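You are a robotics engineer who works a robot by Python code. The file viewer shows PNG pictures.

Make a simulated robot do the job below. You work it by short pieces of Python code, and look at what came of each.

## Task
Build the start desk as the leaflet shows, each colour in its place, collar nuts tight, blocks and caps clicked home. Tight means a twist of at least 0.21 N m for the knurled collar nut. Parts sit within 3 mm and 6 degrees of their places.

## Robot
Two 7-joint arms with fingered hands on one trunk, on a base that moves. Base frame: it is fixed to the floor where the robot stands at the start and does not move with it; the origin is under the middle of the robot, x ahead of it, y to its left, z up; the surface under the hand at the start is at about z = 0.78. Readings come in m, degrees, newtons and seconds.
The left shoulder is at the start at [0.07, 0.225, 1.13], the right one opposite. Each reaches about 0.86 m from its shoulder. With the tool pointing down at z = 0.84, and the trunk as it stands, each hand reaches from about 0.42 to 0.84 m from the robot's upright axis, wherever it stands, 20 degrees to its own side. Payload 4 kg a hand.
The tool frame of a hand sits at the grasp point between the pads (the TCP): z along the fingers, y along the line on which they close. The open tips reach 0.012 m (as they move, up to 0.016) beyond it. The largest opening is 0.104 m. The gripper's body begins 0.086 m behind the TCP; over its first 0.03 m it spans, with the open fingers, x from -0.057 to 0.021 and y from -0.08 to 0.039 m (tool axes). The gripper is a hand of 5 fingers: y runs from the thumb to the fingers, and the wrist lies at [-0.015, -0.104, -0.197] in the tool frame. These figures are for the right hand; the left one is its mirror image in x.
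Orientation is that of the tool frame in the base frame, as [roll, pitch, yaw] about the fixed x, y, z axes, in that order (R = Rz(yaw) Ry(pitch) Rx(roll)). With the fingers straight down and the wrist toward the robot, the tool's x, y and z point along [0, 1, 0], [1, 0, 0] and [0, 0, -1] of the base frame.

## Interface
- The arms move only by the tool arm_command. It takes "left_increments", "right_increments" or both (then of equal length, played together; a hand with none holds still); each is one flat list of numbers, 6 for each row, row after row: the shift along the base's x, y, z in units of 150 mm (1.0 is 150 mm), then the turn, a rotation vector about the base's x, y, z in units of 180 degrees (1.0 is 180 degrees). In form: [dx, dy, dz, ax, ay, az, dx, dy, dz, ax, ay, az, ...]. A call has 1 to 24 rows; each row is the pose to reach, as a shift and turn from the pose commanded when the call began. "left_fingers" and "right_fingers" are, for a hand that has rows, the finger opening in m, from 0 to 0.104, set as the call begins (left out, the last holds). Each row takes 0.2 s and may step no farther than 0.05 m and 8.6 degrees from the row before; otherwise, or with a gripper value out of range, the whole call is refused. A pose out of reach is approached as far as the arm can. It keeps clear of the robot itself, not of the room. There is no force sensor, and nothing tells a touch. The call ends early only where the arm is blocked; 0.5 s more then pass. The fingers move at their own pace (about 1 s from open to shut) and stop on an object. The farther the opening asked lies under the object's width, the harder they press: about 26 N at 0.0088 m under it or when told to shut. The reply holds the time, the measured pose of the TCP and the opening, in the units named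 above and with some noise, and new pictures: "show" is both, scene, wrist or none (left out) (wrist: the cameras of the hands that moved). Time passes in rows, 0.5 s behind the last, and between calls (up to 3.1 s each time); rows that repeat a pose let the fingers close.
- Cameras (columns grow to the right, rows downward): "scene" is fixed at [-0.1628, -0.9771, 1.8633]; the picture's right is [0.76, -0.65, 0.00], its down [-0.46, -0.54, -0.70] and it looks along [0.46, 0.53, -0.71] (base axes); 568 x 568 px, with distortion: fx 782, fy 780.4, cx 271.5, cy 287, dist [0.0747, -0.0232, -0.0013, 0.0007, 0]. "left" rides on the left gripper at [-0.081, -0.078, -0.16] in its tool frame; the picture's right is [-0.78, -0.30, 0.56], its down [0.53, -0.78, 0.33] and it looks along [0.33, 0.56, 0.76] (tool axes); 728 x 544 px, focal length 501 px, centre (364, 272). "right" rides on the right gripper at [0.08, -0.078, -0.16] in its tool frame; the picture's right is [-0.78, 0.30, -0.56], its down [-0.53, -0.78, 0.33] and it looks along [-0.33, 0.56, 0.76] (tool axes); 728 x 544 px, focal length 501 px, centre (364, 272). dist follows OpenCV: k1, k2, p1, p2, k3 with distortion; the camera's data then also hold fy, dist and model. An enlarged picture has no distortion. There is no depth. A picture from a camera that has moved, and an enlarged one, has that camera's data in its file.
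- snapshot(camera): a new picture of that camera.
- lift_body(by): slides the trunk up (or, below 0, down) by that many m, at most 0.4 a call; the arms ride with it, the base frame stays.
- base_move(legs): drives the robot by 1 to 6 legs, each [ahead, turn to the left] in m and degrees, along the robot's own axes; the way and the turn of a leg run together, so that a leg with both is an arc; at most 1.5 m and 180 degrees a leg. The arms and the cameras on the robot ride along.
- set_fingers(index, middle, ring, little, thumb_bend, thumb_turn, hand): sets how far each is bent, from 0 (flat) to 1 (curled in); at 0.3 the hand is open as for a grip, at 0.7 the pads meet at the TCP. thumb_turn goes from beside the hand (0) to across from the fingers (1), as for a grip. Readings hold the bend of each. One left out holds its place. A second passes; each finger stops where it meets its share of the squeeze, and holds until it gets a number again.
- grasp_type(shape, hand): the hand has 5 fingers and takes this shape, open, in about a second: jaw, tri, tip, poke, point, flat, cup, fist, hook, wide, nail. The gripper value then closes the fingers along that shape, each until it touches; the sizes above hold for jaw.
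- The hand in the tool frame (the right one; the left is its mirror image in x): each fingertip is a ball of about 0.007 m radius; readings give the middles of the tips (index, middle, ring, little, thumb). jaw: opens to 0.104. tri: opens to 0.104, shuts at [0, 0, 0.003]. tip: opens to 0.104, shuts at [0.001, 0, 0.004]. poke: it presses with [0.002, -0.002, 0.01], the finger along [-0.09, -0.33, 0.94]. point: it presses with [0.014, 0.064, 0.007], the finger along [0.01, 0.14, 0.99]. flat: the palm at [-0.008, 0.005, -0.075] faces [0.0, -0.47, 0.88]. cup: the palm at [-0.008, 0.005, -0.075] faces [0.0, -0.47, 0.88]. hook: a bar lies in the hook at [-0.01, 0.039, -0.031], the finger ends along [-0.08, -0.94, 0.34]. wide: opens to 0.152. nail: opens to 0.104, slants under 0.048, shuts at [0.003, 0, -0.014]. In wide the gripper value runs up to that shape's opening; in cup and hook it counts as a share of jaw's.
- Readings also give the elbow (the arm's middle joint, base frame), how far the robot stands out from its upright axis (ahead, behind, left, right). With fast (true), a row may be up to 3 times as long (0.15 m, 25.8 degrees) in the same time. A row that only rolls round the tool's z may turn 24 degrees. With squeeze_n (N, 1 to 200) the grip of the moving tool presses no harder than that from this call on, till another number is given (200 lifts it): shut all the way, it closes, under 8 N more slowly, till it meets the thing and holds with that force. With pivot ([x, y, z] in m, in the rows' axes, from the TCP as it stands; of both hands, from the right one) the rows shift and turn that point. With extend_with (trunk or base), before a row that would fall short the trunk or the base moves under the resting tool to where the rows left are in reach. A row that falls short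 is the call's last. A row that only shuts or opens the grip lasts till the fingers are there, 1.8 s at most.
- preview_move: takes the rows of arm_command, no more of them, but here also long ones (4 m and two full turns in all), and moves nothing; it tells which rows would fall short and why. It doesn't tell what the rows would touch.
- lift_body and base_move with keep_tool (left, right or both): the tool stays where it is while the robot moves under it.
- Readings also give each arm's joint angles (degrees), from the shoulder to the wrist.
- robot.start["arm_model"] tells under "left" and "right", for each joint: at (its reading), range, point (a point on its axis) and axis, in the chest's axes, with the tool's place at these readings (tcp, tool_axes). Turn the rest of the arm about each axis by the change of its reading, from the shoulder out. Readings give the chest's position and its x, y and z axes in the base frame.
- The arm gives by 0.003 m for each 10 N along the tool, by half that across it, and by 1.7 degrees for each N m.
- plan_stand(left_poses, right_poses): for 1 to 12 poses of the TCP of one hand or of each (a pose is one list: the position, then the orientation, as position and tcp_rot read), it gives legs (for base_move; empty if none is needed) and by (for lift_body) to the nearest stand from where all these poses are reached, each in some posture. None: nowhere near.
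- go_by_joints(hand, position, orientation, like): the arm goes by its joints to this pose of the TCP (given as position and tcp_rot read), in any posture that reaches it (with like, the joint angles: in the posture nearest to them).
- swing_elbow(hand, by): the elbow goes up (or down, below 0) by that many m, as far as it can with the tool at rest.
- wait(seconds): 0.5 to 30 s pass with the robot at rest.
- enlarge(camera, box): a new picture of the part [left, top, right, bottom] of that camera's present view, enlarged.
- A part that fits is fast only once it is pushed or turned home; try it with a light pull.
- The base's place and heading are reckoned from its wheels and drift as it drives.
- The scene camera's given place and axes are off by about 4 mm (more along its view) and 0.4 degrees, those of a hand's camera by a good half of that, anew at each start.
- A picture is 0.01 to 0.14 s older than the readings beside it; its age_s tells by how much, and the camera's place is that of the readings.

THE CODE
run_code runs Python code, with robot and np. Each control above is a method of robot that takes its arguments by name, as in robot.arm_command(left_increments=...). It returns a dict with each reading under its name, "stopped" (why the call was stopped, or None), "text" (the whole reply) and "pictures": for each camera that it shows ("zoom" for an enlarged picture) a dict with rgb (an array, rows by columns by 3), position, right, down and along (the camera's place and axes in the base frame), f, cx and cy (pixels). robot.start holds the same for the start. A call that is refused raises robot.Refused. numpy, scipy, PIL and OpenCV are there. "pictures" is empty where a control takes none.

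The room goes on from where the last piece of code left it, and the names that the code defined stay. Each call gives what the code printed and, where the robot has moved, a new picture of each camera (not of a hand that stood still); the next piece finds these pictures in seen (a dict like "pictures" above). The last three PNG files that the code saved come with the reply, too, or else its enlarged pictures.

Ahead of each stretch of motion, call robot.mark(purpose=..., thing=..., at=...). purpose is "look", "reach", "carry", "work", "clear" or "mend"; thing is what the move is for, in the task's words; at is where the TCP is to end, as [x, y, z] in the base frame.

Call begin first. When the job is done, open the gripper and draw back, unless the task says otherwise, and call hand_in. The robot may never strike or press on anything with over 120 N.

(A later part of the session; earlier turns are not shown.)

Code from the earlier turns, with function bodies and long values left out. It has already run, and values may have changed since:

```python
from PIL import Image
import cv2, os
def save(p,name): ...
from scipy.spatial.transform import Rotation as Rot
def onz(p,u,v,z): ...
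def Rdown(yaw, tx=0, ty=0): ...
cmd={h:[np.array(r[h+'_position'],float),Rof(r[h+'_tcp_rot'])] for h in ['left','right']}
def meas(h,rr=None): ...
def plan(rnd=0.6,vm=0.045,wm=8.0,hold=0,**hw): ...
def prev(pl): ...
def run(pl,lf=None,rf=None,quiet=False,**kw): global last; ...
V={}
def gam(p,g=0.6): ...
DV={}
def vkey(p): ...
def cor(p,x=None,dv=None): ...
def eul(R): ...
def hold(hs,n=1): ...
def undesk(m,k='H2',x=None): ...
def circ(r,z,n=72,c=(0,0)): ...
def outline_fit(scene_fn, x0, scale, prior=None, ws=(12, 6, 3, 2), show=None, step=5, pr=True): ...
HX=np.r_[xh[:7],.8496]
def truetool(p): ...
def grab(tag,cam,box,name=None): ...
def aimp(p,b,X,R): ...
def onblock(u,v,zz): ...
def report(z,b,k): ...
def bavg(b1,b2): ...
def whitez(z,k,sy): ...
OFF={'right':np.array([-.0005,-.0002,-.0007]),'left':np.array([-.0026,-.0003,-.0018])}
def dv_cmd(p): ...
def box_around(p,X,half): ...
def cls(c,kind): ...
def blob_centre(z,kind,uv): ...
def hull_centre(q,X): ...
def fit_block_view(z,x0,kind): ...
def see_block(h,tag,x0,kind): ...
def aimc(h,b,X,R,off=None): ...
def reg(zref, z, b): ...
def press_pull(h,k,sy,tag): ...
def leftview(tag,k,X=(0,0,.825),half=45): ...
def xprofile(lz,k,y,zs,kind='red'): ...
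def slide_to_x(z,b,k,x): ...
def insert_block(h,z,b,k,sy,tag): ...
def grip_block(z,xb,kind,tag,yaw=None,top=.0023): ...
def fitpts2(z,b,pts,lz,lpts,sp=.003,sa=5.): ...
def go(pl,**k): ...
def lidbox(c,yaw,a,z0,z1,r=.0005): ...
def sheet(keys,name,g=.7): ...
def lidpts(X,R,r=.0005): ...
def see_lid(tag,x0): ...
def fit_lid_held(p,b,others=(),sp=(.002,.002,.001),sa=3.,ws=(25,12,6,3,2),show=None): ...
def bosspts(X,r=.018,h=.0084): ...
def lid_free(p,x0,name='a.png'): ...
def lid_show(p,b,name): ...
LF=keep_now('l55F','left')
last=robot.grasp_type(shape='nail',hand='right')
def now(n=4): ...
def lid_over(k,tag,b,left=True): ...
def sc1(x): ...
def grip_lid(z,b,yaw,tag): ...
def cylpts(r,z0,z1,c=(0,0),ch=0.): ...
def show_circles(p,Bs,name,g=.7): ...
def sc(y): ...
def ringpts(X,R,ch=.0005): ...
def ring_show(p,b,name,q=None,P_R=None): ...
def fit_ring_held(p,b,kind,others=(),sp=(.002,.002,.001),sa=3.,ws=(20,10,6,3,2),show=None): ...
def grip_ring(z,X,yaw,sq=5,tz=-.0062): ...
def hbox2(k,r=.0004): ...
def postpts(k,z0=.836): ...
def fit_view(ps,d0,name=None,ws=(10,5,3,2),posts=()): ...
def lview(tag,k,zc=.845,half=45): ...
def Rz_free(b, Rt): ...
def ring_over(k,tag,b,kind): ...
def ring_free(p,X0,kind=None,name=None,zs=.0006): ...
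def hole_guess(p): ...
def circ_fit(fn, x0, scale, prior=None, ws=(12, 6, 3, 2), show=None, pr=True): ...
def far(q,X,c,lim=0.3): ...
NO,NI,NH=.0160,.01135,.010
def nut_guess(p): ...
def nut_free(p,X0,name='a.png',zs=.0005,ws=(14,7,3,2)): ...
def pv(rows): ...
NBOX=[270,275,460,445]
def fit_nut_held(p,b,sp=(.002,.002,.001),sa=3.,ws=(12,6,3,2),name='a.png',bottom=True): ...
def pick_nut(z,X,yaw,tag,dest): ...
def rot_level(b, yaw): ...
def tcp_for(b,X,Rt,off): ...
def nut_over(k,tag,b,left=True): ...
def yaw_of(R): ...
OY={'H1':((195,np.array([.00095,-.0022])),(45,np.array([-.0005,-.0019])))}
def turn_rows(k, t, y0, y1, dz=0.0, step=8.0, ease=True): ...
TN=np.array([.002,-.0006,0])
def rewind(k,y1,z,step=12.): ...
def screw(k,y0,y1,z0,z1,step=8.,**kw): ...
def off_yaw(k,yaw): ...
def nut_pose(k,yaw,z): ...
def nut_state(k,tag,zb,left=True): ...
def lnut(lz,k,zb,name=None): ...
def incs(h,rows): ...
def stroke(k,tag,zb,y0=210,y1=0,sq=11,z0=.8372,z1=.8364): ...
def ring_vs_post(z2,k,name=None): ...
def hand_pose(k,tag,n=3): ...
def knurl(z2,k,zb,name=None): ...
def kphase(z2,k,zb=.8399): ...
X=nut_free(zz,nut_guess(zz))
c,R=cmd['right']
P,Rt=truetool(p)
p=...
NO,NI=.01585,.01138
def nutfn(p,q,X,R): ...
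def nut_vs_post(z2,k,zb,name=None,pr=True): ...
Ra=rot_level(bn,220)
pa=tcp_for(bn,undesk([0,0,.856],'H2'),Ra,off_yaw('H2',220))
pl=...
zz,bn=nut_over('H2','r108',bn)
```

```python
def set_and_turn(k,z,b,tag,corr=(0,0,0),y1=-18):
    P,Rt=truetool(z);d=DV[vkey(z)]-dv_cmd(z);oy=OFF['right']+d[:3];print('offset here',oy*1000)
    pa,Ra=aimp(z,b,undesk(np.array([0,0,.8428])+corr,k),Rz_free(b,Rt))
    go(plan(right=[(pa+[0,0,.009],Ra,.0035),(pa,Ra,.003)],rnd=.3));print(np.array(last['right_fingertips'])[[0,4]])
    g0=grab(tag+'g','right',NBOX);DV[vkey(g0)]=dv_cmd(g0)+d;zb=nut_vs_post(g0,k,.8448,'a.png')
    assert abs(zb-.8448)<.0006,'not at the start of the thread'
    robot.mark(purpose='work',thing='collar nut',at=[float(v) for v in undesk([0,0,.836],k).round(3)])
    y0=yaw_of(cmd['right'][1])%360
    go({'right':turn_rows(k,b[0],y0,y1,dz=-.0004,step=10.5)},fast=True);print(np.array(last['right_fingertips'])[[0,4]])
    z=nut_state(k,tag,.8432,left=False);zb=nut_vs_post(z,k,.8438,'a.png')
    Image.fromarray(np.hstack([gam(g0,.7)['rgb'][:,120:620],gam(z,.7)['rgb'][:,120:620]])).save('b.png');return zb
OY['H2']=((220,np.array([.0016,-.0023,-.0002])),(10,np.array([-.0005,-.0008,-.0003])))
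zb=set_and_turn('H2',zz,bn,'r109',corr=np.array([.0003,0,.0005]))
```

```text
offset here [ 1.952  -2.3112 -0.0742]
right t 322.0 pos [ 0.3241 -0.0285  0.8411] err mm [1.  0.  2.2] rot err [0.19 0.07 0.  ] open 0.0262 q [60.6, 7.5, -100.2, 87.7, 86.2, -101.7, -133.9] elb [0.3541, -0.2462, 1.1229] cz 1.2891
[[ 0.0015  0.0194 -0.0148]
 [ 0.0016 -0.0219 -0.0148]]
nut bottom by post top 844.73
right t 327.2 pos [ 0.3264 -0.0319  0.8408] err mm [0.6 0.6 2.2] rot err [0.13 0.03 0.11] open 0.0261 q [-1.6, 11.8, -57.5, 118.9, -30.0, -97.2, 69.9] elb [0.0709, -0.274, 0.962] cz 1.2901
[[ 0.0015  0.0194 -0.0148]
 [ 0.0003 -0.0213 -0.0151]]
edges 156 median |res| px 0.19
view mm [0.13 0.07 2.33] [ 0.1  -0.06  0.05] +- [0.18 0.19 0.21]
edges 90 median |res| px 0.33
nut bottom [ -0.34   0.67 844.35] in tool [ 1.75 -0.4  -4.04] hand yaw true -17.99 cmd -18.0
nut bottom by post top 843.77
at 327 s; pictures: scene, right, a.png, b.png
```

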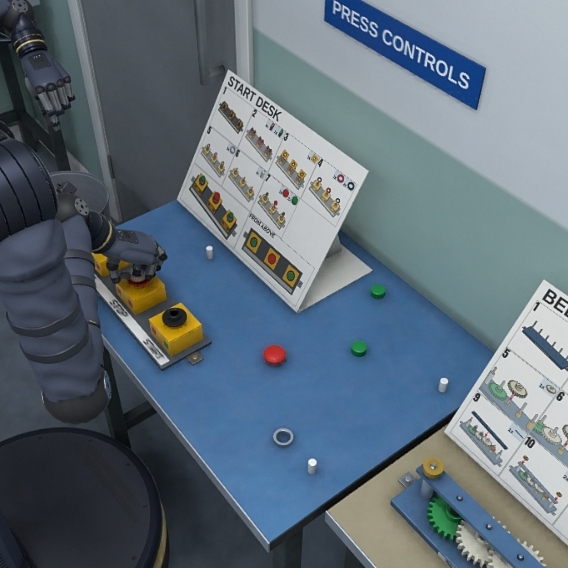

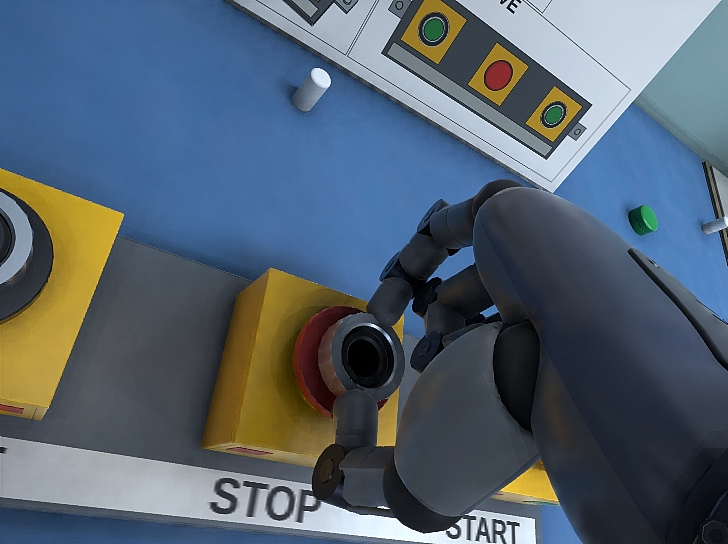

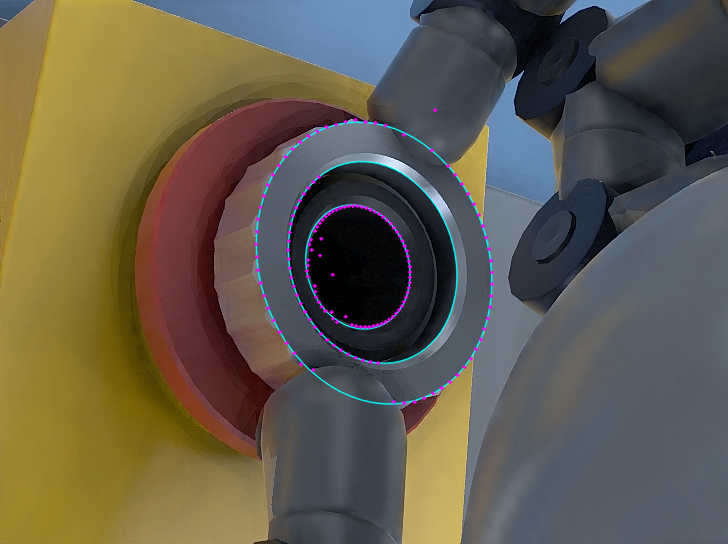

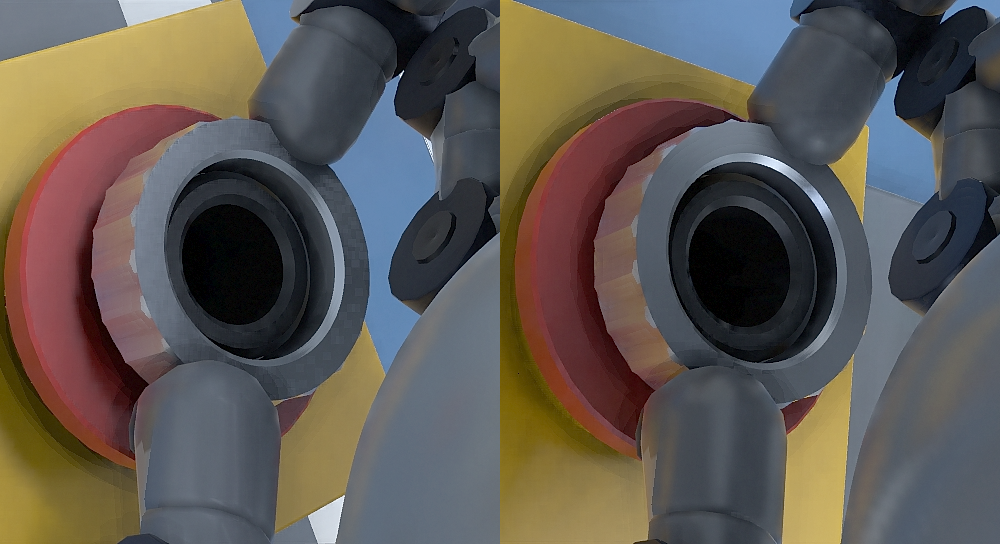

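```python
OY['H2']=((220,np.array([.0018,-.0023,.0002])),(0,np.array([-.0004,-.0005,-.0002])))
def stroke(k,tag,zb,y0=220,y1=-10,sq=11,z0=.8372,z1=.8364):
    rewind(k,y0,z0,step=13)
    if last['stopped']:raise RuntimeError('stopped')
    run(hold(['right'],1),rf=0.,squeeze_n=sq,quiet=True);print(np.array(last['right_fingertips'])[[0,4]].tolist(),last['right_opening'])
    g0=grab(tag+'g','right',NBOX)
    screw(k,y0,y1,z0,z1,step=10.5,fast=True);print(np.array(last['right_fingertips'])[[0,4]].tolist())
    if last['stopped']:raise RuntimeError('stopped')
    ex=zb-(y0-y1)/360*.0015;z=nut_state(k,tag,ex-.0003,left=False);b=nut_vs_post(z,k,ex,'a.png')
    Image.fromarray(np.hstack([gam(g0,.7)['rgb'][:,120:620],gam(z,.7)['rgb'][:,120:620]])).save('b.png')
    assert abs(b-ex)<.0003,'the nut did not go down as expected'
    return b
zb=stroke('H2','r110',zb,z0=.8378,z1=.8369)
zb=stroke('H2','r111',zb,z0=.8374,z1=.8366)
zb=stroke('H2','r112',zb,z0=.8370,z1=.8363)
```

```text
right t 332.8 pos [ 0.3231 -0.0276  0.8393] err mm [0.7 0.6 1.7] rot err [0.15 0.13 0.1 ] open 0.0477 q [61.8, 6.7, -102.5, 86.4, 88.5, -100.1, -134.7] elb [0.3565, -0.2426, 1.1267] cz 1.2897
[[0.0025, 0.019, -0.0135], [0.0023, -0.0235, -0.0144]] 0.0271
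right t 339.2 pos [ 0.3263 -0.0335  0.8375] err mm [-0.1 -0.2  0.4] rot err [ 0.18 -0.13  0.2 ] open 0.0249 q [0.1, 16.2, -59.8, 120.4, -26.8, -92.9, 66.9] elb [0.0795, -0.301, 0.9678] cz 1.288
[[0.0033, 0.0192, -0.0136], [0.0023, -0.0223, -0.015]]
edges 178 median |res| px 0.16
view mm [-0.28 -1.    0.3 ] [ 0.06 -0.06 -0.07] +- [0.18 0.18 0.18]
edges 90 median |res| px 0.33
nut bottom [ -0.47   0.59 843.41] in tool [ 3.44 -0.66 -6.7 ] hand yaw true -9.97 cmd -10.0
nut bottom by post top 842.8
right t 344.6 pos [ 0.3226 -0.0278  0.8366] err mm [ 0.2  0.4 -0.6] rot err [0.17 0.27 0.2 ] open 0.0472 q [62.8, 6.4, -103.8, 86.0, 89.7, -99.1, -135.1] elb [0.3592, -0.2413, 1.1346] cz 1.2882
[[0.0017, 0.0199, -0.0143], [0.0021, -0.0225, -0.0148]] 0.028
right t 351.1 pos [ 0.3274 -0.035   0.8375] err mm [ 1.  -1.7  0.7] rot err [ 0.39 -0.07 -0.  ] open 0.0259 q [1.4, 17.1, -61.0, 120.3, -25.6, -93.2, 68.7] elb [0.0886, -0.3065, 0.9701] cz 1.289
[[0.0024, 0.02, -0.0127], [0.0019, -0.0219, -0.0142]]
edges 183 median |res| px 0.18
view mm [-0.32 -1.08  0.74] [ 0.09 -0.06 -0.11] +- [0.17 0.19 0.18]
edges 92 median |res| px 0.61
nut bottom [ -0.39   0.63 842.26] in tool [ 3.61 -0.58 -5.41] hand yaw true -10.06 cmd -10.0
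nut bottom by post top 841.85
right t 356.6 pos [ 0.3234 -0.0274  0.837 ] err mm [1.  0.8 0.2] rot err [0.29 0.12 0.1 ] open 0.045 q [63.8, 6.2, -104.9, 86.4, 90.5, -97.9, -134.8] elb [0.3647, -0.2428, 1.135] cz 1.2889
[[0.0022, 0.0202, -0.0137], [0.0021, -0.0221, -0.0146]] 0.0262
right t 363.2 pos [ 0.3266 -0.0327  0.8374] err mm [0.2 0.6 0.9] rot err [0.12 0.08 0.4 ] open 0.0259 q [3.5, 18.0, -62.9, 120.5, -24.1, -94.5, 70.1] elb [0.0983, -0.3086, 0.9692] cz 1.2885
[[0.0022, 0.0202, -0.0137], [0.0013, -0.0219, -0.0147]]
edges 187 median |res| px 0.15
view mm [-0.41 -0.83  1.35] [ 0.04 -0.07  0.12] +- [0.17 0.19 0.17]
edges 91 median |res| px 0.71
nut bottom [ -0.5    0.46 841.3 ] in tool [ 3.18 -0.52 -4.16] hand yaw true -9.68 cmd -10.0
nut bottom by post top 840.91
at 363 s; pictures: scene, right, a.png, b.png
```

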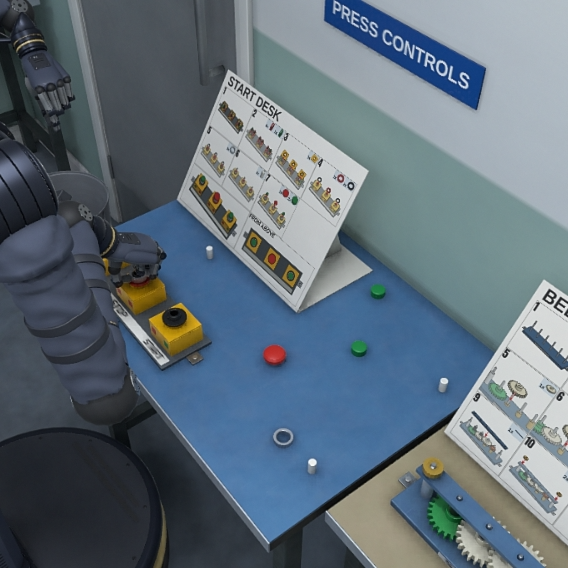

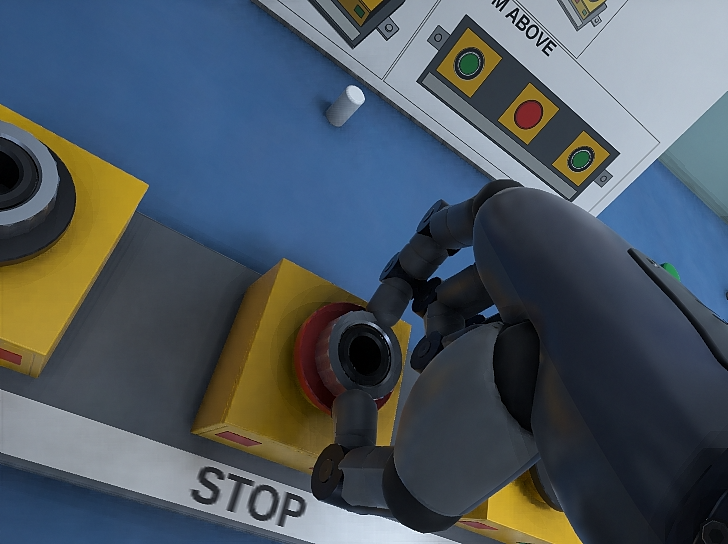

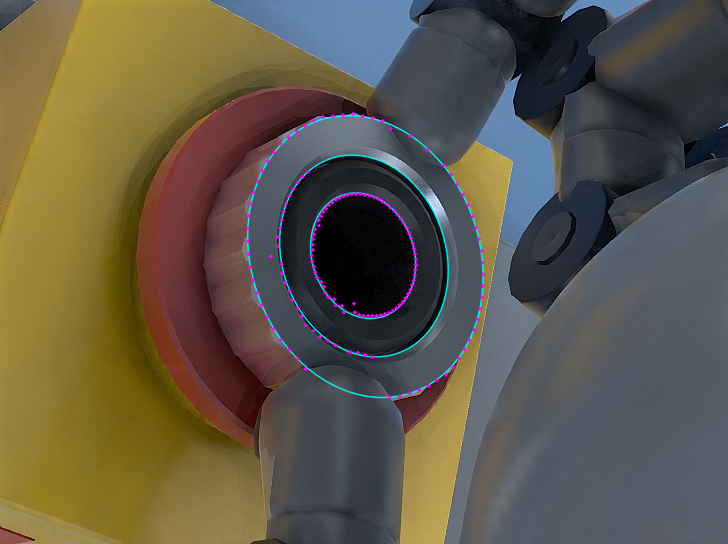

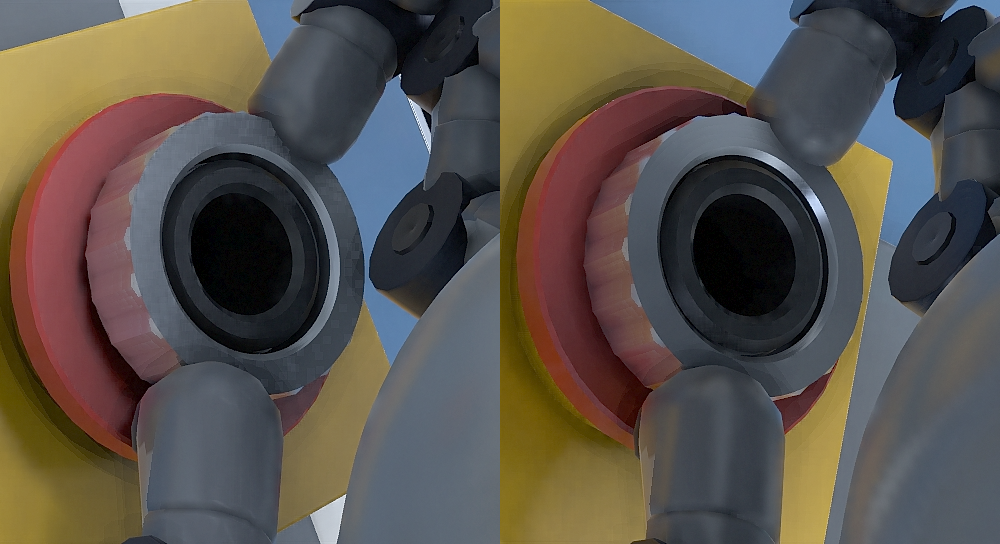

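```python
def lag():
    p,R=meas('right');return float(np.degrees(Rot.from_matrix(R@cmd['right'][1].T).as_rotvec()[2]))
def tighten(k,tag,y0,ypre,ymin=-25):
    global TN
    keep=TN.copy();TN=np.array([.0012,-.0008,0])
    try:
        rewind(k,y0,.8362,step=13)
        run(hold(['right'],1),rf=0.,squeeze_n=200,quiet=True);print(np.array(last['right_fingertips'])[[0,4]].tolist(),last['right_opening'])
        ph0=kphase(grab(tag+'g','right',NBOX),k,.8408)[0]
        screw(k,y0,ypre,.8362,.8359,step=8.5,quiet=True);y=ypre
        while True:
            T=np.array(last['right_fingertips']);z=grab(tag,'right',NBOX);ph=kphase(z,k,.8402);h=hand_pose(k,tag+'h',1)
            print('yaw',y,'index x',T[0,0],'thumb x',T[4,0],'lag',round(lag(),2),'knurl behind',round((ph[0]-ph0+(y0-y)+4)%18-4,1),ph[1])
            if last['stopped'] or T[4,0]-T[0,0]<-.005 or h[5]>.65 or y<=ymin:break
            run({'right':[nut_pose(k,y-d,.8359) for d in (5,10)]},quiet=True);y-=10
    finally:TN=keep
    save(gam(z,.7),'a.png');return h
h3=tighten('H2','r113',220,60)
```

```text
right t 368.6 pos [ 0.3237 -0.0272  0.836 ] err mm [ 0.9  1.7 -0. ] rot err [ 0.24  0.33 -0.1 ] open 0.0467 q [64.5, 5.9, -106.2, 85.8, 91.5, -96.9, -135.2] elb [0.3675, -0.2407, 1.1399] cz 1.2903
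[[0.0014, 0.0203, -0.0135], [0.0014, -0.0226, -0.0149]] 0.0276
r113h seat in tool [ 2.14 -0.3  -3.34] rot vs cmd [ 0.17   0.098 -0.223] z each [-0.223]
yaw 60 index x 0.0025 thumb x 0.001 lag -0.2 knurl behind 4.0 5.1
r113h seat in tool [ 2.32 -0.33 -3.25] rot vs cmd [-0.032 -0.065 -0.422] z each [-0.422]
yaw 50 index x 0.0025 thumb x 0.001 lag -0.1 knurl behind 3.9 5.2
r113h seat in tool [ 2.84 -0.41 -3.21] rot vs cmd [-0.034  0.051 -0.392] z each [-0.392]
yaw 40 index x 0.0025 thumb x 0.0023 lag 0.0 knurl behind 1.7 5.3
r113h seat in tool [ 2.71 -0.34 -3.08] rot vs cmd [-0.106  0.022 -0.229] z each [-0.229]
yaw 30 index x 0.004 thumb x 0.0023 lag 0.1 knurl behind 3.0 5.3
r113h seat in tool [ 2.04 -0.3  -2.84] rot vs cmd [0.259 0.073 0.42 ] z each [0.42]
yaw 20 index x 0.004 thumb x 0.0011 lag 0.5 knurl behind 5.5 4.9
r113h seat in tool [ 1.53 -0.16 -2.84] rot vs cmd [-0.016 -0.002  0.538] z each [0.538]
yaw 10 index x 0.0034 thumb x -0.0001 lag 0.8 knurl behind 5.4 5.4
r113h seat in tool [ 2.17 -0.2  -2.82] rot vs cmd [ 0.245 -0.061  0.325] z each [0.325]
yaw 0 index x 0.0034 thumb x -0.0001 lag 0.5 knurl behind 8.9 5.7
r113h seat in tool [ 3.92 -0.16 -2.87] rot vs cmd [ 0.03  -0.025  0.528] z each [0.528]
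yaw -10 index x 0.0033 thumb x -0.0008 lag 0.6 knurl behind -0.5 5.6
r113h seat in tool [ 4.89 -0.2  -2.83] rot vs cmd [ 0.104 -0.007  0.453] z each [0.453]
yaw -20 index x 0.0054 thumb x -0.0008 lag 0.6 knurl behind 3.9 6.6
at 381 s; pictures: scene, right, a.png
```

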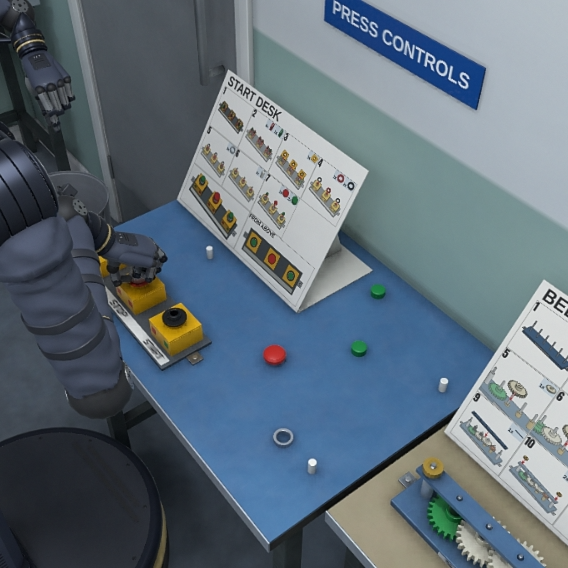

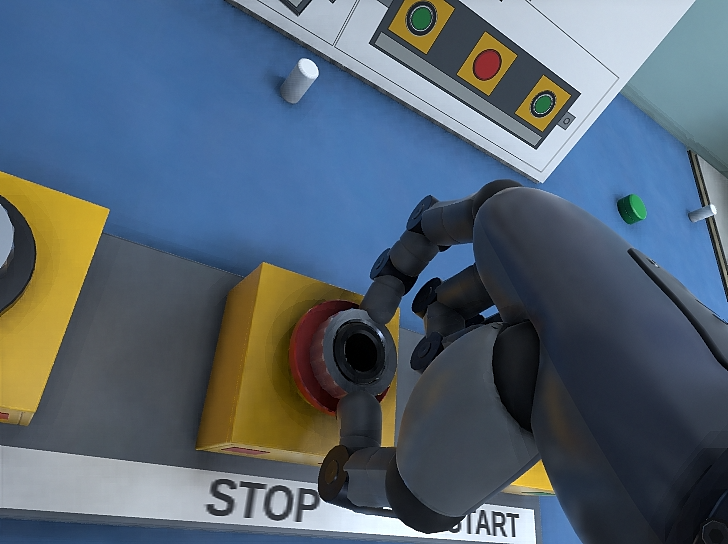

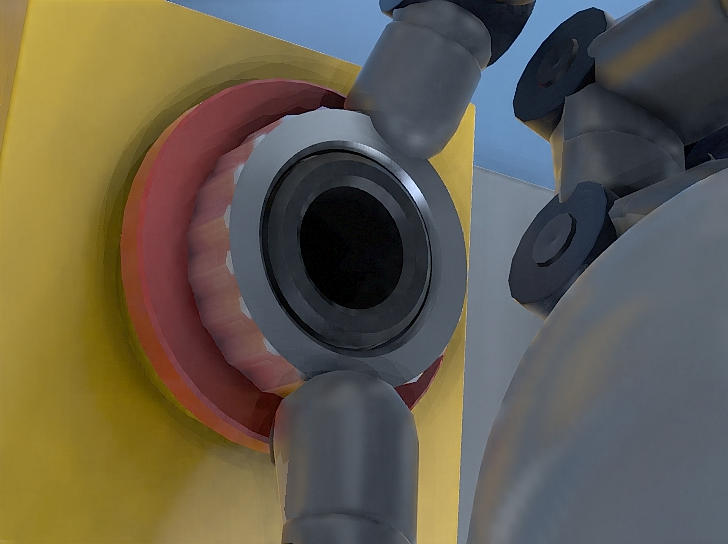

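```python
h3=hand_pose('H2','r113h',2);k3=grab('r113k','right',NBOX);print(kphase(k3,'H2',.8401));nut_vs_post(k3,'H2',.8401)
run(hold(['right'],2),rf=.047);print(np.array(last['right_fingertips'])[[0,4]])
h4=hand_pose('H2','r114h',2);k4=grab('r114k','right',NBOX);print(kphase(k4,'H2',.8401));nut_vs_post(k4,'H2',.8401,'a.png')
print('spring-back deg',round(h3[5]-h4[5],3),'torque',round((h3[5]-h4[5])/1.7,3),'shift',(h3-h4)[:3].round(2))
save(gam(grab('l114','left',box_around(LF,undesk([0,0,.835],'H2'),45)),.55),'b.png')
```

```text
r113h seat in tool [ 4.89 -0.2  -2.83] rot vs cmd [ 0.108 -0.009  0.448] z each [0.449 0.447]
(16.29, 6.3)
nut bottom by post top 840.07
right t 382.5 pos [ 0.326  -0.0322  0.8369] err mm [-0.2  0.5  0.8] rot err [-0.06  0.13 -0.  ] open 0.0477 q [3.8, 14.2, -63.5, 117.7, -27.5, -101.1, 77.5] elb [0.1023, -0.2867, 0.9657] cz 1.2895
[[ 0.0017  0.0308 -0.0143]
 [ 0.0007 -0.0313 -0.0151]]
r114h seat in tool [0.09 5.22 6.95] rot vs cmd [ 0.075  0.181 -0.161] z each [-0.164 -0.159]
(15.29, 0.6)
nut bottom by post top 840.27
spring-back deg 0.609 torque 0.358 shift [ 4.8  -5.43 -9.78]
at 383 s; pictures: scene, right, a.png, b.png
```

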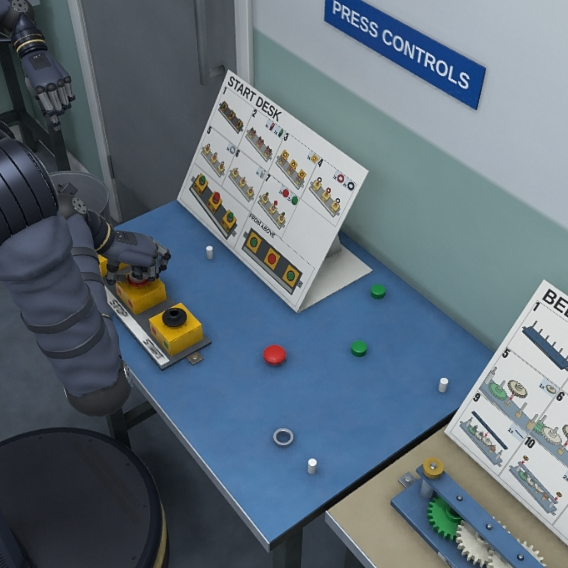

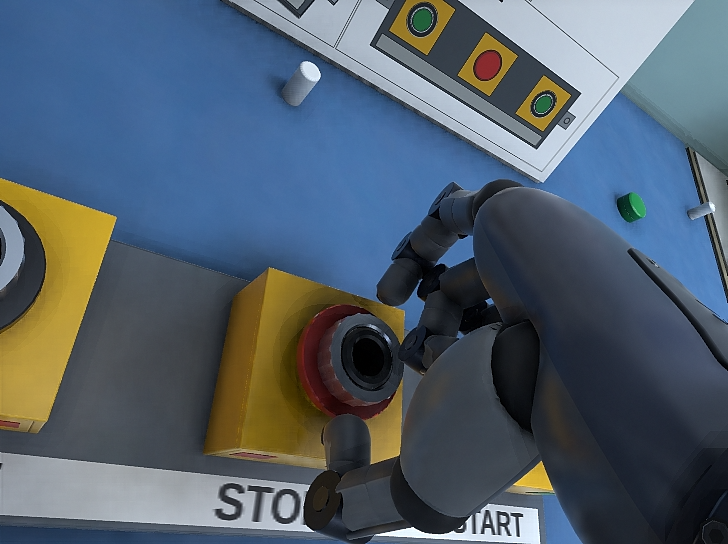

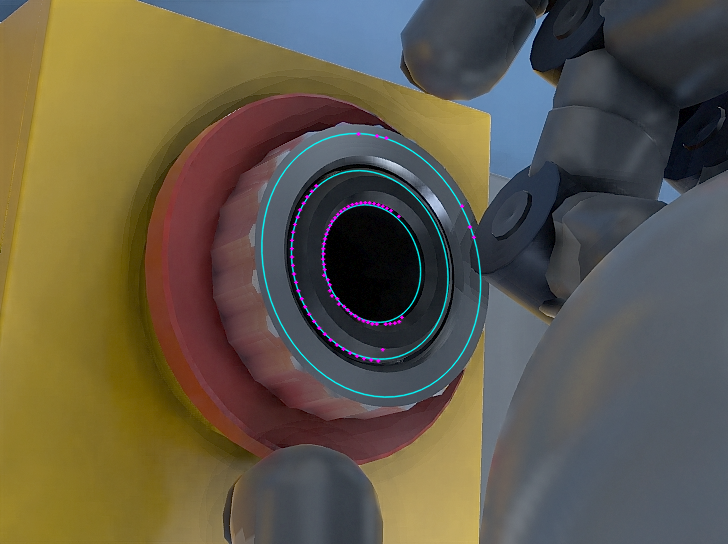

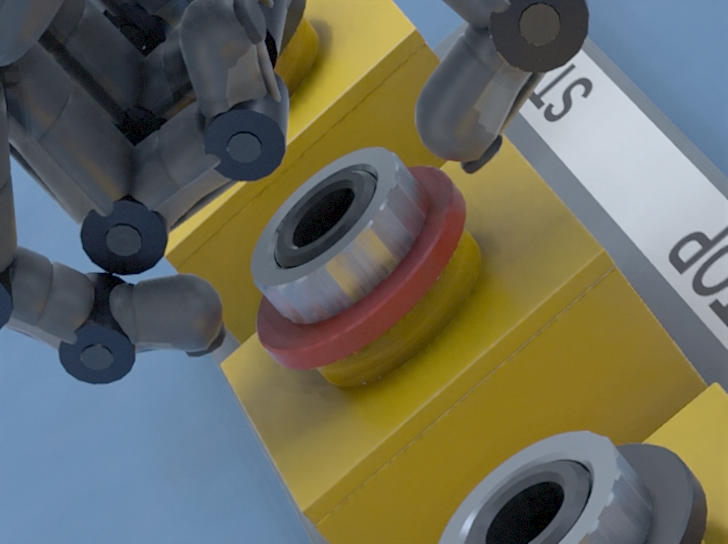

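```python
def hand_pose_fit(z,k,x0=None,name=None):
    d0=dv_cmd(z);sg=np.array([.004]*3+[.012]*3);B={j:hbox2(j) for j in ['H1','H2','H3']};Q=undesk([0,0,HX[7]],k)
    x,sd=outline_fit(lambda x:[(z,cor(z,None,d0+x),B[j],.0004,'yellow',1) for j in B],np.zeros(6) if x0 is None else x0,sg,prior=lambda x:x/np.array([.003,.003,.0015,.004,.004,.02])*.6,ws=(16,8,4,2),pr=True,show={name:z} if name else None)
    DV[vkey(z)]=d0+x;P,Rt=truetool(z);Rc=z['cmd'][1]
    return np.r_[Rt.T@(undesk([0,0,.8397],k)-P)*1000,np.degrees(Rot.from_matrix(Rt@Rc.T).as_rotvec())]
for t_ in ('r114h0','r114h1'):h4=hand_pose_fit(V[t_],'H2',name='a.png');print(h4.round(3))
print('spring-back',h3[5]-h4[5],(h3[5]-h4[5])/1.7)
k4=V['r114k'];DV.pop(vkey(k4),None);print(kphase(k4,'H2',.8401));nut_vs_post(k4,'H2',.8401)
```

```text
edges 155 median |res| px 0.16
[ 1.585 -0.366 -2.926  0.075  0.04  -0.197]
edges 155 median |res| px 0.18
[ 1.584 -0.37  -2.929  0.075  0.039 -0.189]
spring-back 0.6362556446870471 0.3742680262864983
(17.06, 6.2)
nut bottom by post top 840.21
at 383 s; pictures: a.png
```

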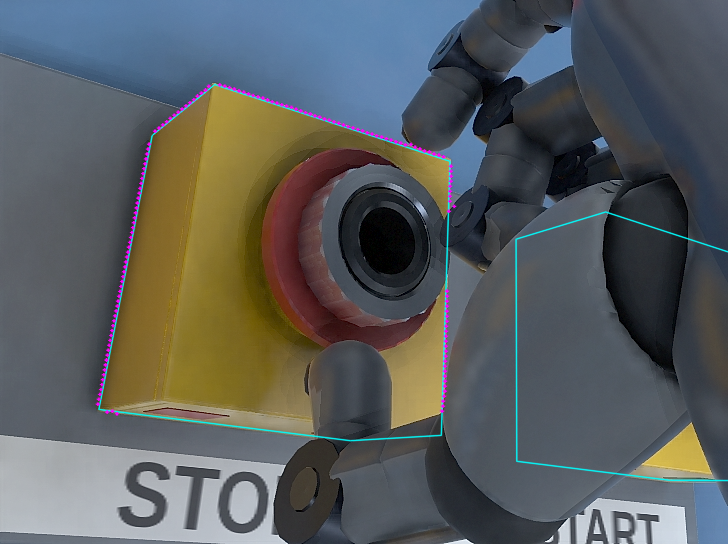

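```python
def hand_pose(k,tag,n=2):
    out=np.array([hand_pose_fit(grab(tag+str(i),'right',[150,220,560,530]),k,x0=np.r_[((meas('right')[0]-cmd['right'][0]-OFF['right'])*.7),0,0,0]) for i in range(n)])
    print(tag,'seat in tool',out[:,:3].mean(0).round(2),'rot vs cmd',out[:,3:].mean(0).round(3));return out.mean(0)
robot.mark(purpose='clear',thing='collar nut',at=[0.326,-0.033,0.865])
c,R=cmd['right']
Rt=Rdown(20);XN=np.array([.3188,-.4445,.780]);ph=np.r_[XN[:2],.798]-OFF['right']
pl=plan(right=[(c+[0,0,.028],Rdown(-15),.03),(np.array([.345,-.10,.872]),Rdown(5)),(np.array([.34,-.26,.872]),Rdown(18)),(np.array([.321,-.425,.855]),Rt),(ph+[0,0,.025],Rt,.03),(ph,Rt,.02)],rnd=.5)
for r in pl['right']:print(r[0].round(3),end=' ')
robot.mark(purpose='reach',thing='collar nut',at=[0.319,-0.445,0.774])
go(pl);print(np.array(last['right_fingertips'])[[0,4]])
zz=grab('r115','right',[240,280,430,450]);DV[vkey(zz)]=dv_cmd(zz);X=nut_free(zz,nut_guess(zz))
```

```text
[ 0.327 -0.034  0.85 ] [ 0.33  -0.047  0.864] [ 0.337 -0.071  0.869] [ 0.343 -0.099  0.871] [ 0.344 -0.136  0.872] [ 0.343 -0.179  0.872] [ 0.341 -0.221  0.872] [ 0.339 -0.264  0.871] [ 0.335 -0.306  0.867] [ 0.33  -0.348  0.863] [ 0.325 -0.389  0.858] [ 0.321 -0.424  0.848] [ 0.32  -0.44   0.828] [ 0.319 -0.444  0.809] [ 0.319 -0.444  0.799] right t 386.0 pos [ 0.3183 -0.445   0.7989] err mm [-1.  -0.7  0.2] rot err [-0.09 -0.03 -0.3 ] open 0.0477 q [8.7, 88.7, -70.3, 103.6, -65.7, -7.4, 137.5] elb [0.081, -0.5522, 1.2649] cz 1.2899
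[[ 0.0004  0.031  -0.0133]
 [ 0.0007 -0.0313 -0.0151]]
edges 125 median |res| px 0.16
nut [ 0.3189 -0.442   0.7792] [0.14 0.07 0.23] in tool [ 2.33  0.98 18.78]
at 386 s; pictures: scene, right, a.png
```

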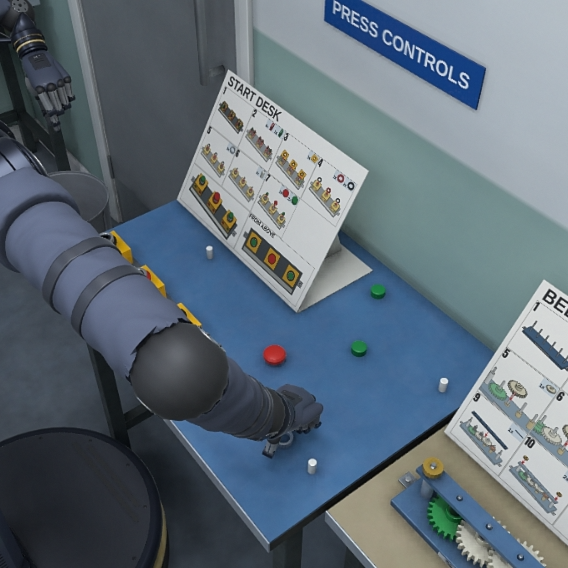

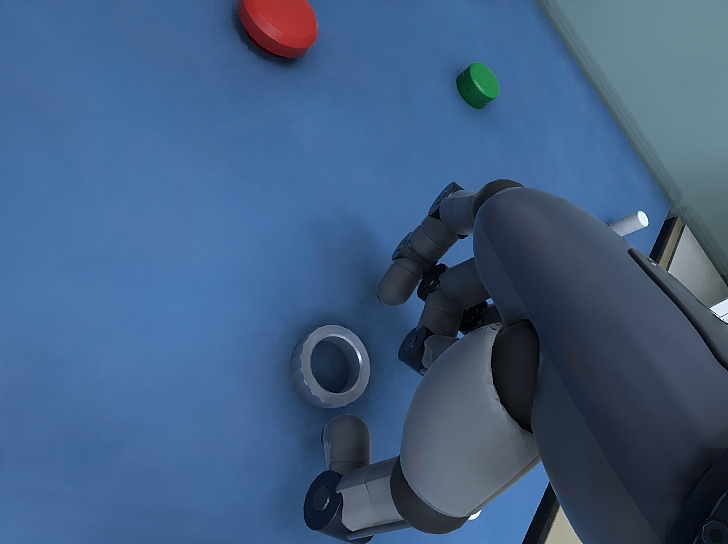

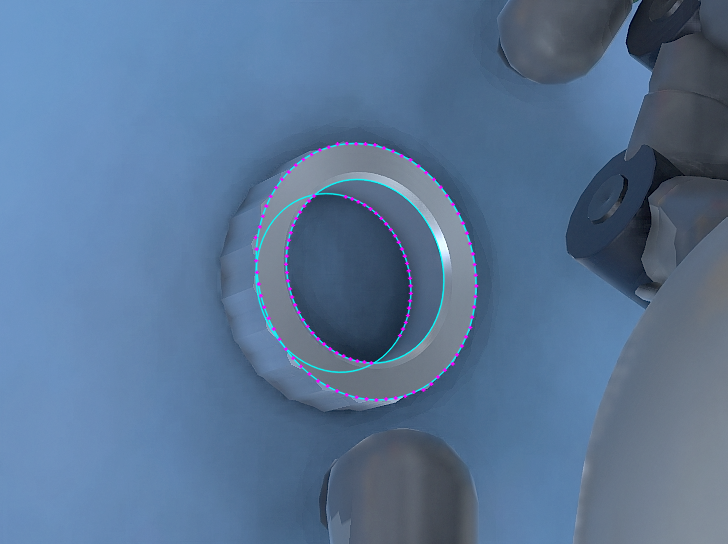

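```python
for t_,bx in (('r115cap',[215,0,335,90]),('r115gcap2',[418,40,538,130])):
    p=grab(t_,'right',bx);DV[vkey(p)]=dv_cmd(p)
zz,bn=pick_nut(zz,np.array([.3187,-.4420,.7794]),20,'r116','H3')
OY['H3']=((220,np.array([.0018,-.0023,.0002])),(0,np.array([-.0006,-.0012,-.0002])))
Ra=rot_level(bn,220);pa=tcp_for(bn,undesk([0,0,.856],'H3'),Ra,off_yaw('H3',220));print(pa,eul(Ra))
c,R=cmd['right']
pl=plan(right=[(c+[0,.006,.045],Rdown(28)),(np.array([.325,-.33,.872]),Rdown(65)),(np.array([.322,-.22,.874]),Rdown(140)),(pa+[.001,-.008,.016],rot_level(bn,212)),(pa+[0,0,.008],Ra,.02),(pa,Ra,.012)],rnd=.5,vm=.04,wm=8.5)
prev(pl)
rows=pl['right'][::2]+[nut_pose('H3',y,.838) for y in np.linspace(220,-18,9)];print(pv(rows).split('\n')[0])
```

```text
[[ 0.0001  0.0313 -0.0138]
 [ 0.0007 -0.0313 -0.0151]]
right t 388.8 pos [ 0.3201 -0.444   0.775 ] err mm [ 0.2 -0.8  0.7] rot err [-0.27 -0.09  0.13] open 0.0265 q [7.1, 84.6, -69.2, 99.4, -72.7, -7.3, 142.6] elb [0.0831, -0.5532, 1.2429] cz 1.2898
[[ 0.0026  0.0195 -0.0131]
 [ 0.0022 -0.0221 -0.0151]]
right t 389.8 pos [ 0.3199 -0.4435  0.7958] err mm [-0.  -0.3 -0.5] rot err [-0.27 -0.09  0.13] open 0.0257 q [7.9, 88.3, -69.4, 103.3, -66.4, -7.2, 137.6] elb [0.0829, -0.556, 1.2612] cz 1.2898
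[[ 0.0026  0.0195 -0.0131]
 [ 0.0022 -0.0221 -0.0151]]
edges 113 median |res| px 0.12
nut shift mm [ 0.35 -0.73 -0.56] [0.12 0.68] +- [0.18 0.17 0.31] [0.23 0.2 ] at [ 1.95 -0.93 -5.06] tilt in world [0.1 0.6]
[ 0.3139 -0.1531  0.8508] [179.4   0.3 -50. ]
26 rows: every row is in reach
right fingertips at the last pose, as now bent (base frame): [[0.301, -0.168, 0.864], [0.312, -0.146, 0.91], [0.303, -0.131, 0.916], [0.295, -0.122, 0.921], [0.333, -0.141, 0.866]]
right hand would fall short: row 21, 22 (row 21: joint 5, 7 at its end (1 is at the shoulder); short by 0.002 m and 15.0 degrees; another posture of the arm reaches the last pose; with extend_with the robot looks for a place from which the rows are in reach)
at 390 s; pictures: scene, right, a.png
```

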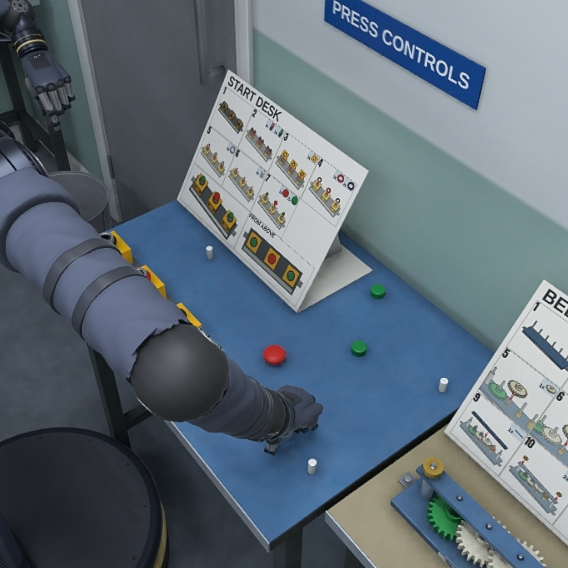

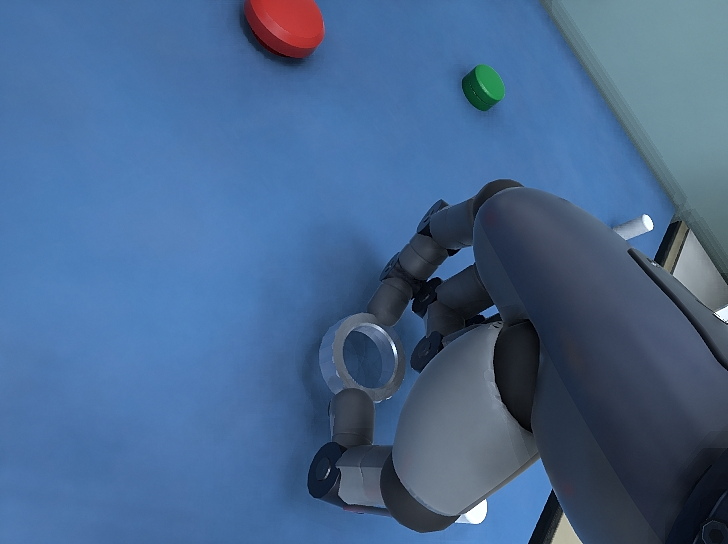

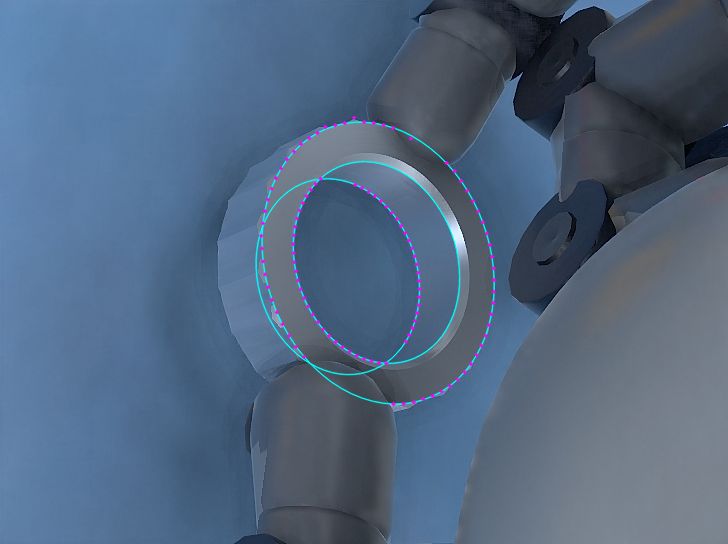

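```python
best=None
for y1,y2,y3 in ((20,25,70),(20,35,95),(15,15,50)):
    pl=plan(right=[(c+[0,.010,.045],Rdown(y1)),(np.array([.33,-.31,.872]),Rdown(y2)),(np.array([.326,-.23,.874]),Rdown(y3)),(pa+[.001,-.008,.016],rot_level(bn,212)),(pa+[0,0,.008],Ra,.02),(pa,Ra,.012)],rnd=.5,vm=.04,wm=8.5)
    rows=pl['right'][::2]+[nut_pose('H3',y,.838) for y in np.linspace(220,-18,8)];t=pv(rows).split('\n')[0];print(y1,y2,y3,len(pl['right']),t[:150])
    if t.startswith('every') and best is None:best=pl
```

```text
20 25 70 29 every row is in reach
20 35 95 28 every row is in reach
15 15 50 31 every row is in reach
at 390 s; pictures: scene
```

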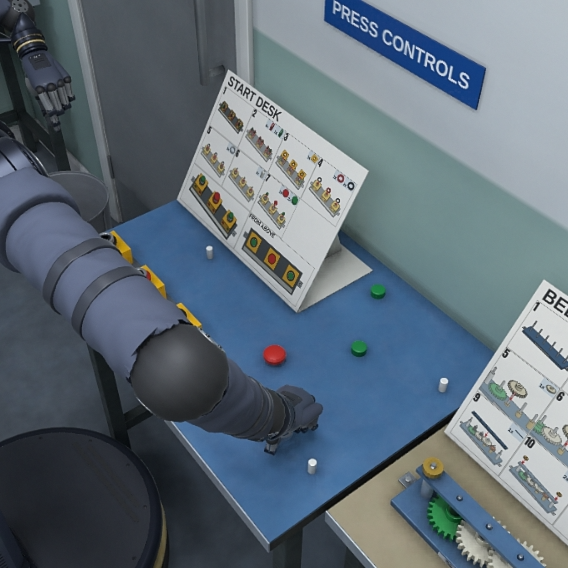

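```python
pl=plan(right=[(c+[0,.010,.045],Rdown(20)),(np.array([.33,-.31,.872]),Rdown(25)),(np.array([.326,-.23,.874]),Rdown(70)),(pa+[.001,-.008,.016],rot_level(bn,212)),(pa+[0,0,.008],Ra,.02),(pa,Ra,.012)],rnd=.5,vm=.045,wm=11)
print(len(pl['right']));go(pl,fast=True)
zz,bn=nut_over('H3','r117',bn)
```

```text
24
right t 395.1 pos [ 0.3141 -0.154   0.8509] err mm [ 0.2 -0.9  0.1] rot err [-0.04 -0.03  0.2 ] open 0.0255 q [64.5, 27.8, -104.5, 104.0, 85.7, -99.4, -138.2] elb [0.3388, -0.3627, 1.1545] cz 1.2899
edges 114 median |res| px 0.1
nut shift mm [-0.46 -0.2   0.11] [0.03 0.19] +- [0.15 0.15 0.26] [0.22 0.19] at [ 1.48 -1.13 -4.95] tilt in world [0.  0.3]
edges 147 median |res| px 0.16
view mm [ 2.68 -2.7   0.84] [ 0.04 -0.02 -0.07] +- [0.24 0.12 0.22]
right cam: nut in desk [  0.23  -0.12 855.83] [   0.     0.3 -156.2]
edges 345 median |res| px 0.28
view mm [-0.45  0.41 -0.74] [0.17 0.01 0.06] +- [0.29 0.34 0.51]
at 395 s; pictures: scene, right, c.png, a.png, b.png
```

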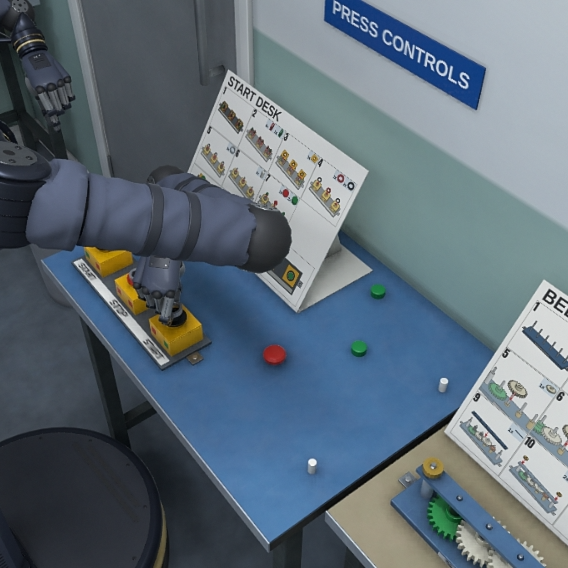

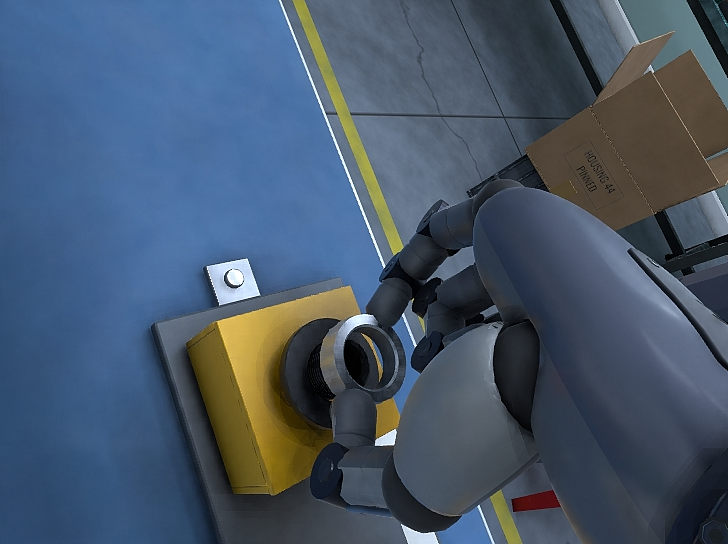

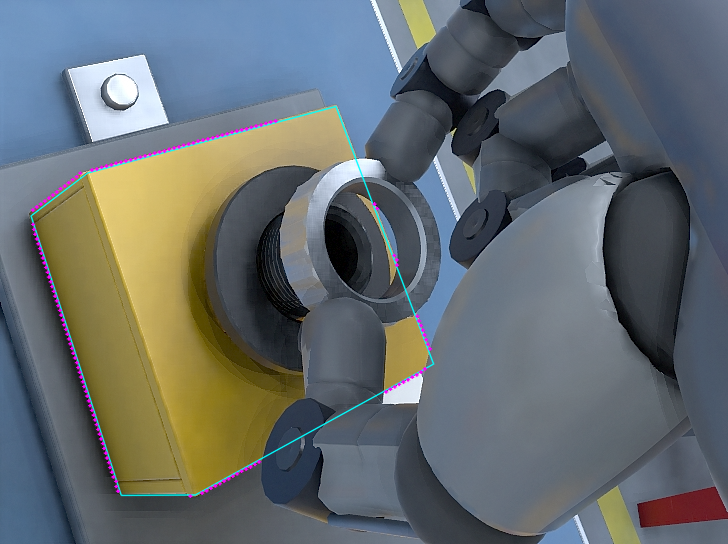

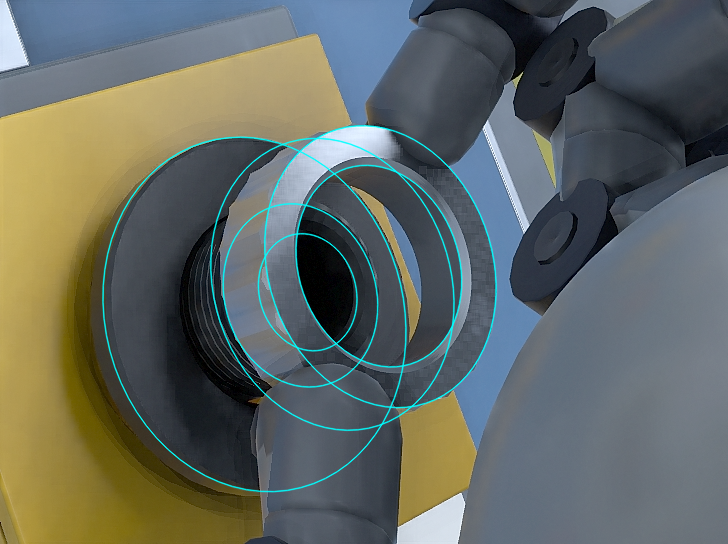

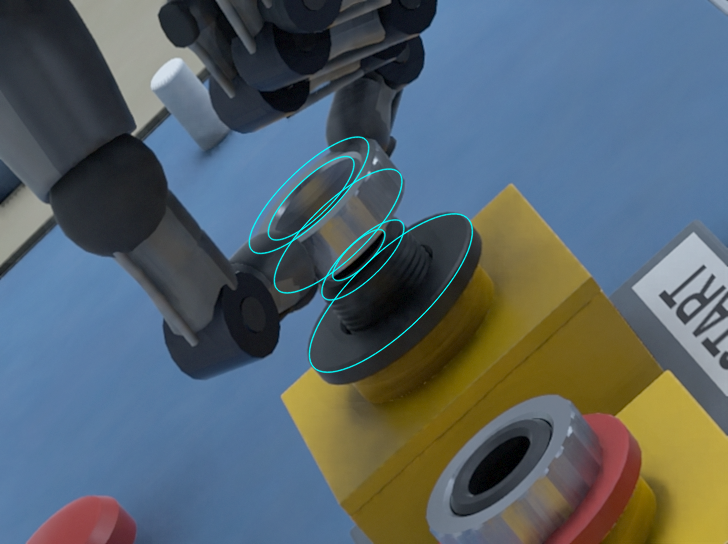

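```python
OY['H3']=((220,np.array([.0020,-.0028,.0002])),(0,np.array([-.0006,-.0012,-.0002])))
zb=set_and_turn('H3',zz,bn,'r118',corr=np.array([.0003,0,.0005]))
```

```text
offset here [ 2.1802 -2.9033  0.1359]
right t 396.3 pos [ 0.3155 -0.1534  0.84  ] err mm [ 1.5 -0.4  1.8] rot err [-0.04  0.1   0.1 ] open 0.0261 q [63.5, 27.2, -104.9, 102.0, 85.1, -98.8, -139.4] elb [0.3364, -0.3587, 1.1508] cz 1.29
[[ 0.0018  0.0211 -0.0143]
 [ 0.0022 -0.0221 -0.0151]]
nut bottom by post top 844.71
right t 401.5 pos [ 0.3189 -0.1585  0.8393] err mm [ 0.2 -1.4  1.1] rot err [0.13 0.16 0.21] open 0.0261 q [-4.7, 36.3, -52.6, 130.7, -19.8, -89.8, 76.8] elb [0.0602, -0.4087, 1.0146] cz 1.2893
[[ 0.0019  0.0186 -0.0142]
 [ 0.0007 -0.0222 -0.0138]]
edges 158 median |res| px 0.32
view mm [-0.34 -0.66  2.38] [-0.   -0.06  0.1 ] +- [0.21 0.2  0.26]
edges 91 median |res| px 0.45
nut bottom [ -0.36   0.41 843.9 ] in tool [ 1.8  -1.02 -4.02] hand yaw true -17.83 cmd -18.0
nut bottom by post top 843.66
at 401 s; pictures: scene, right, a.png, b.png
```

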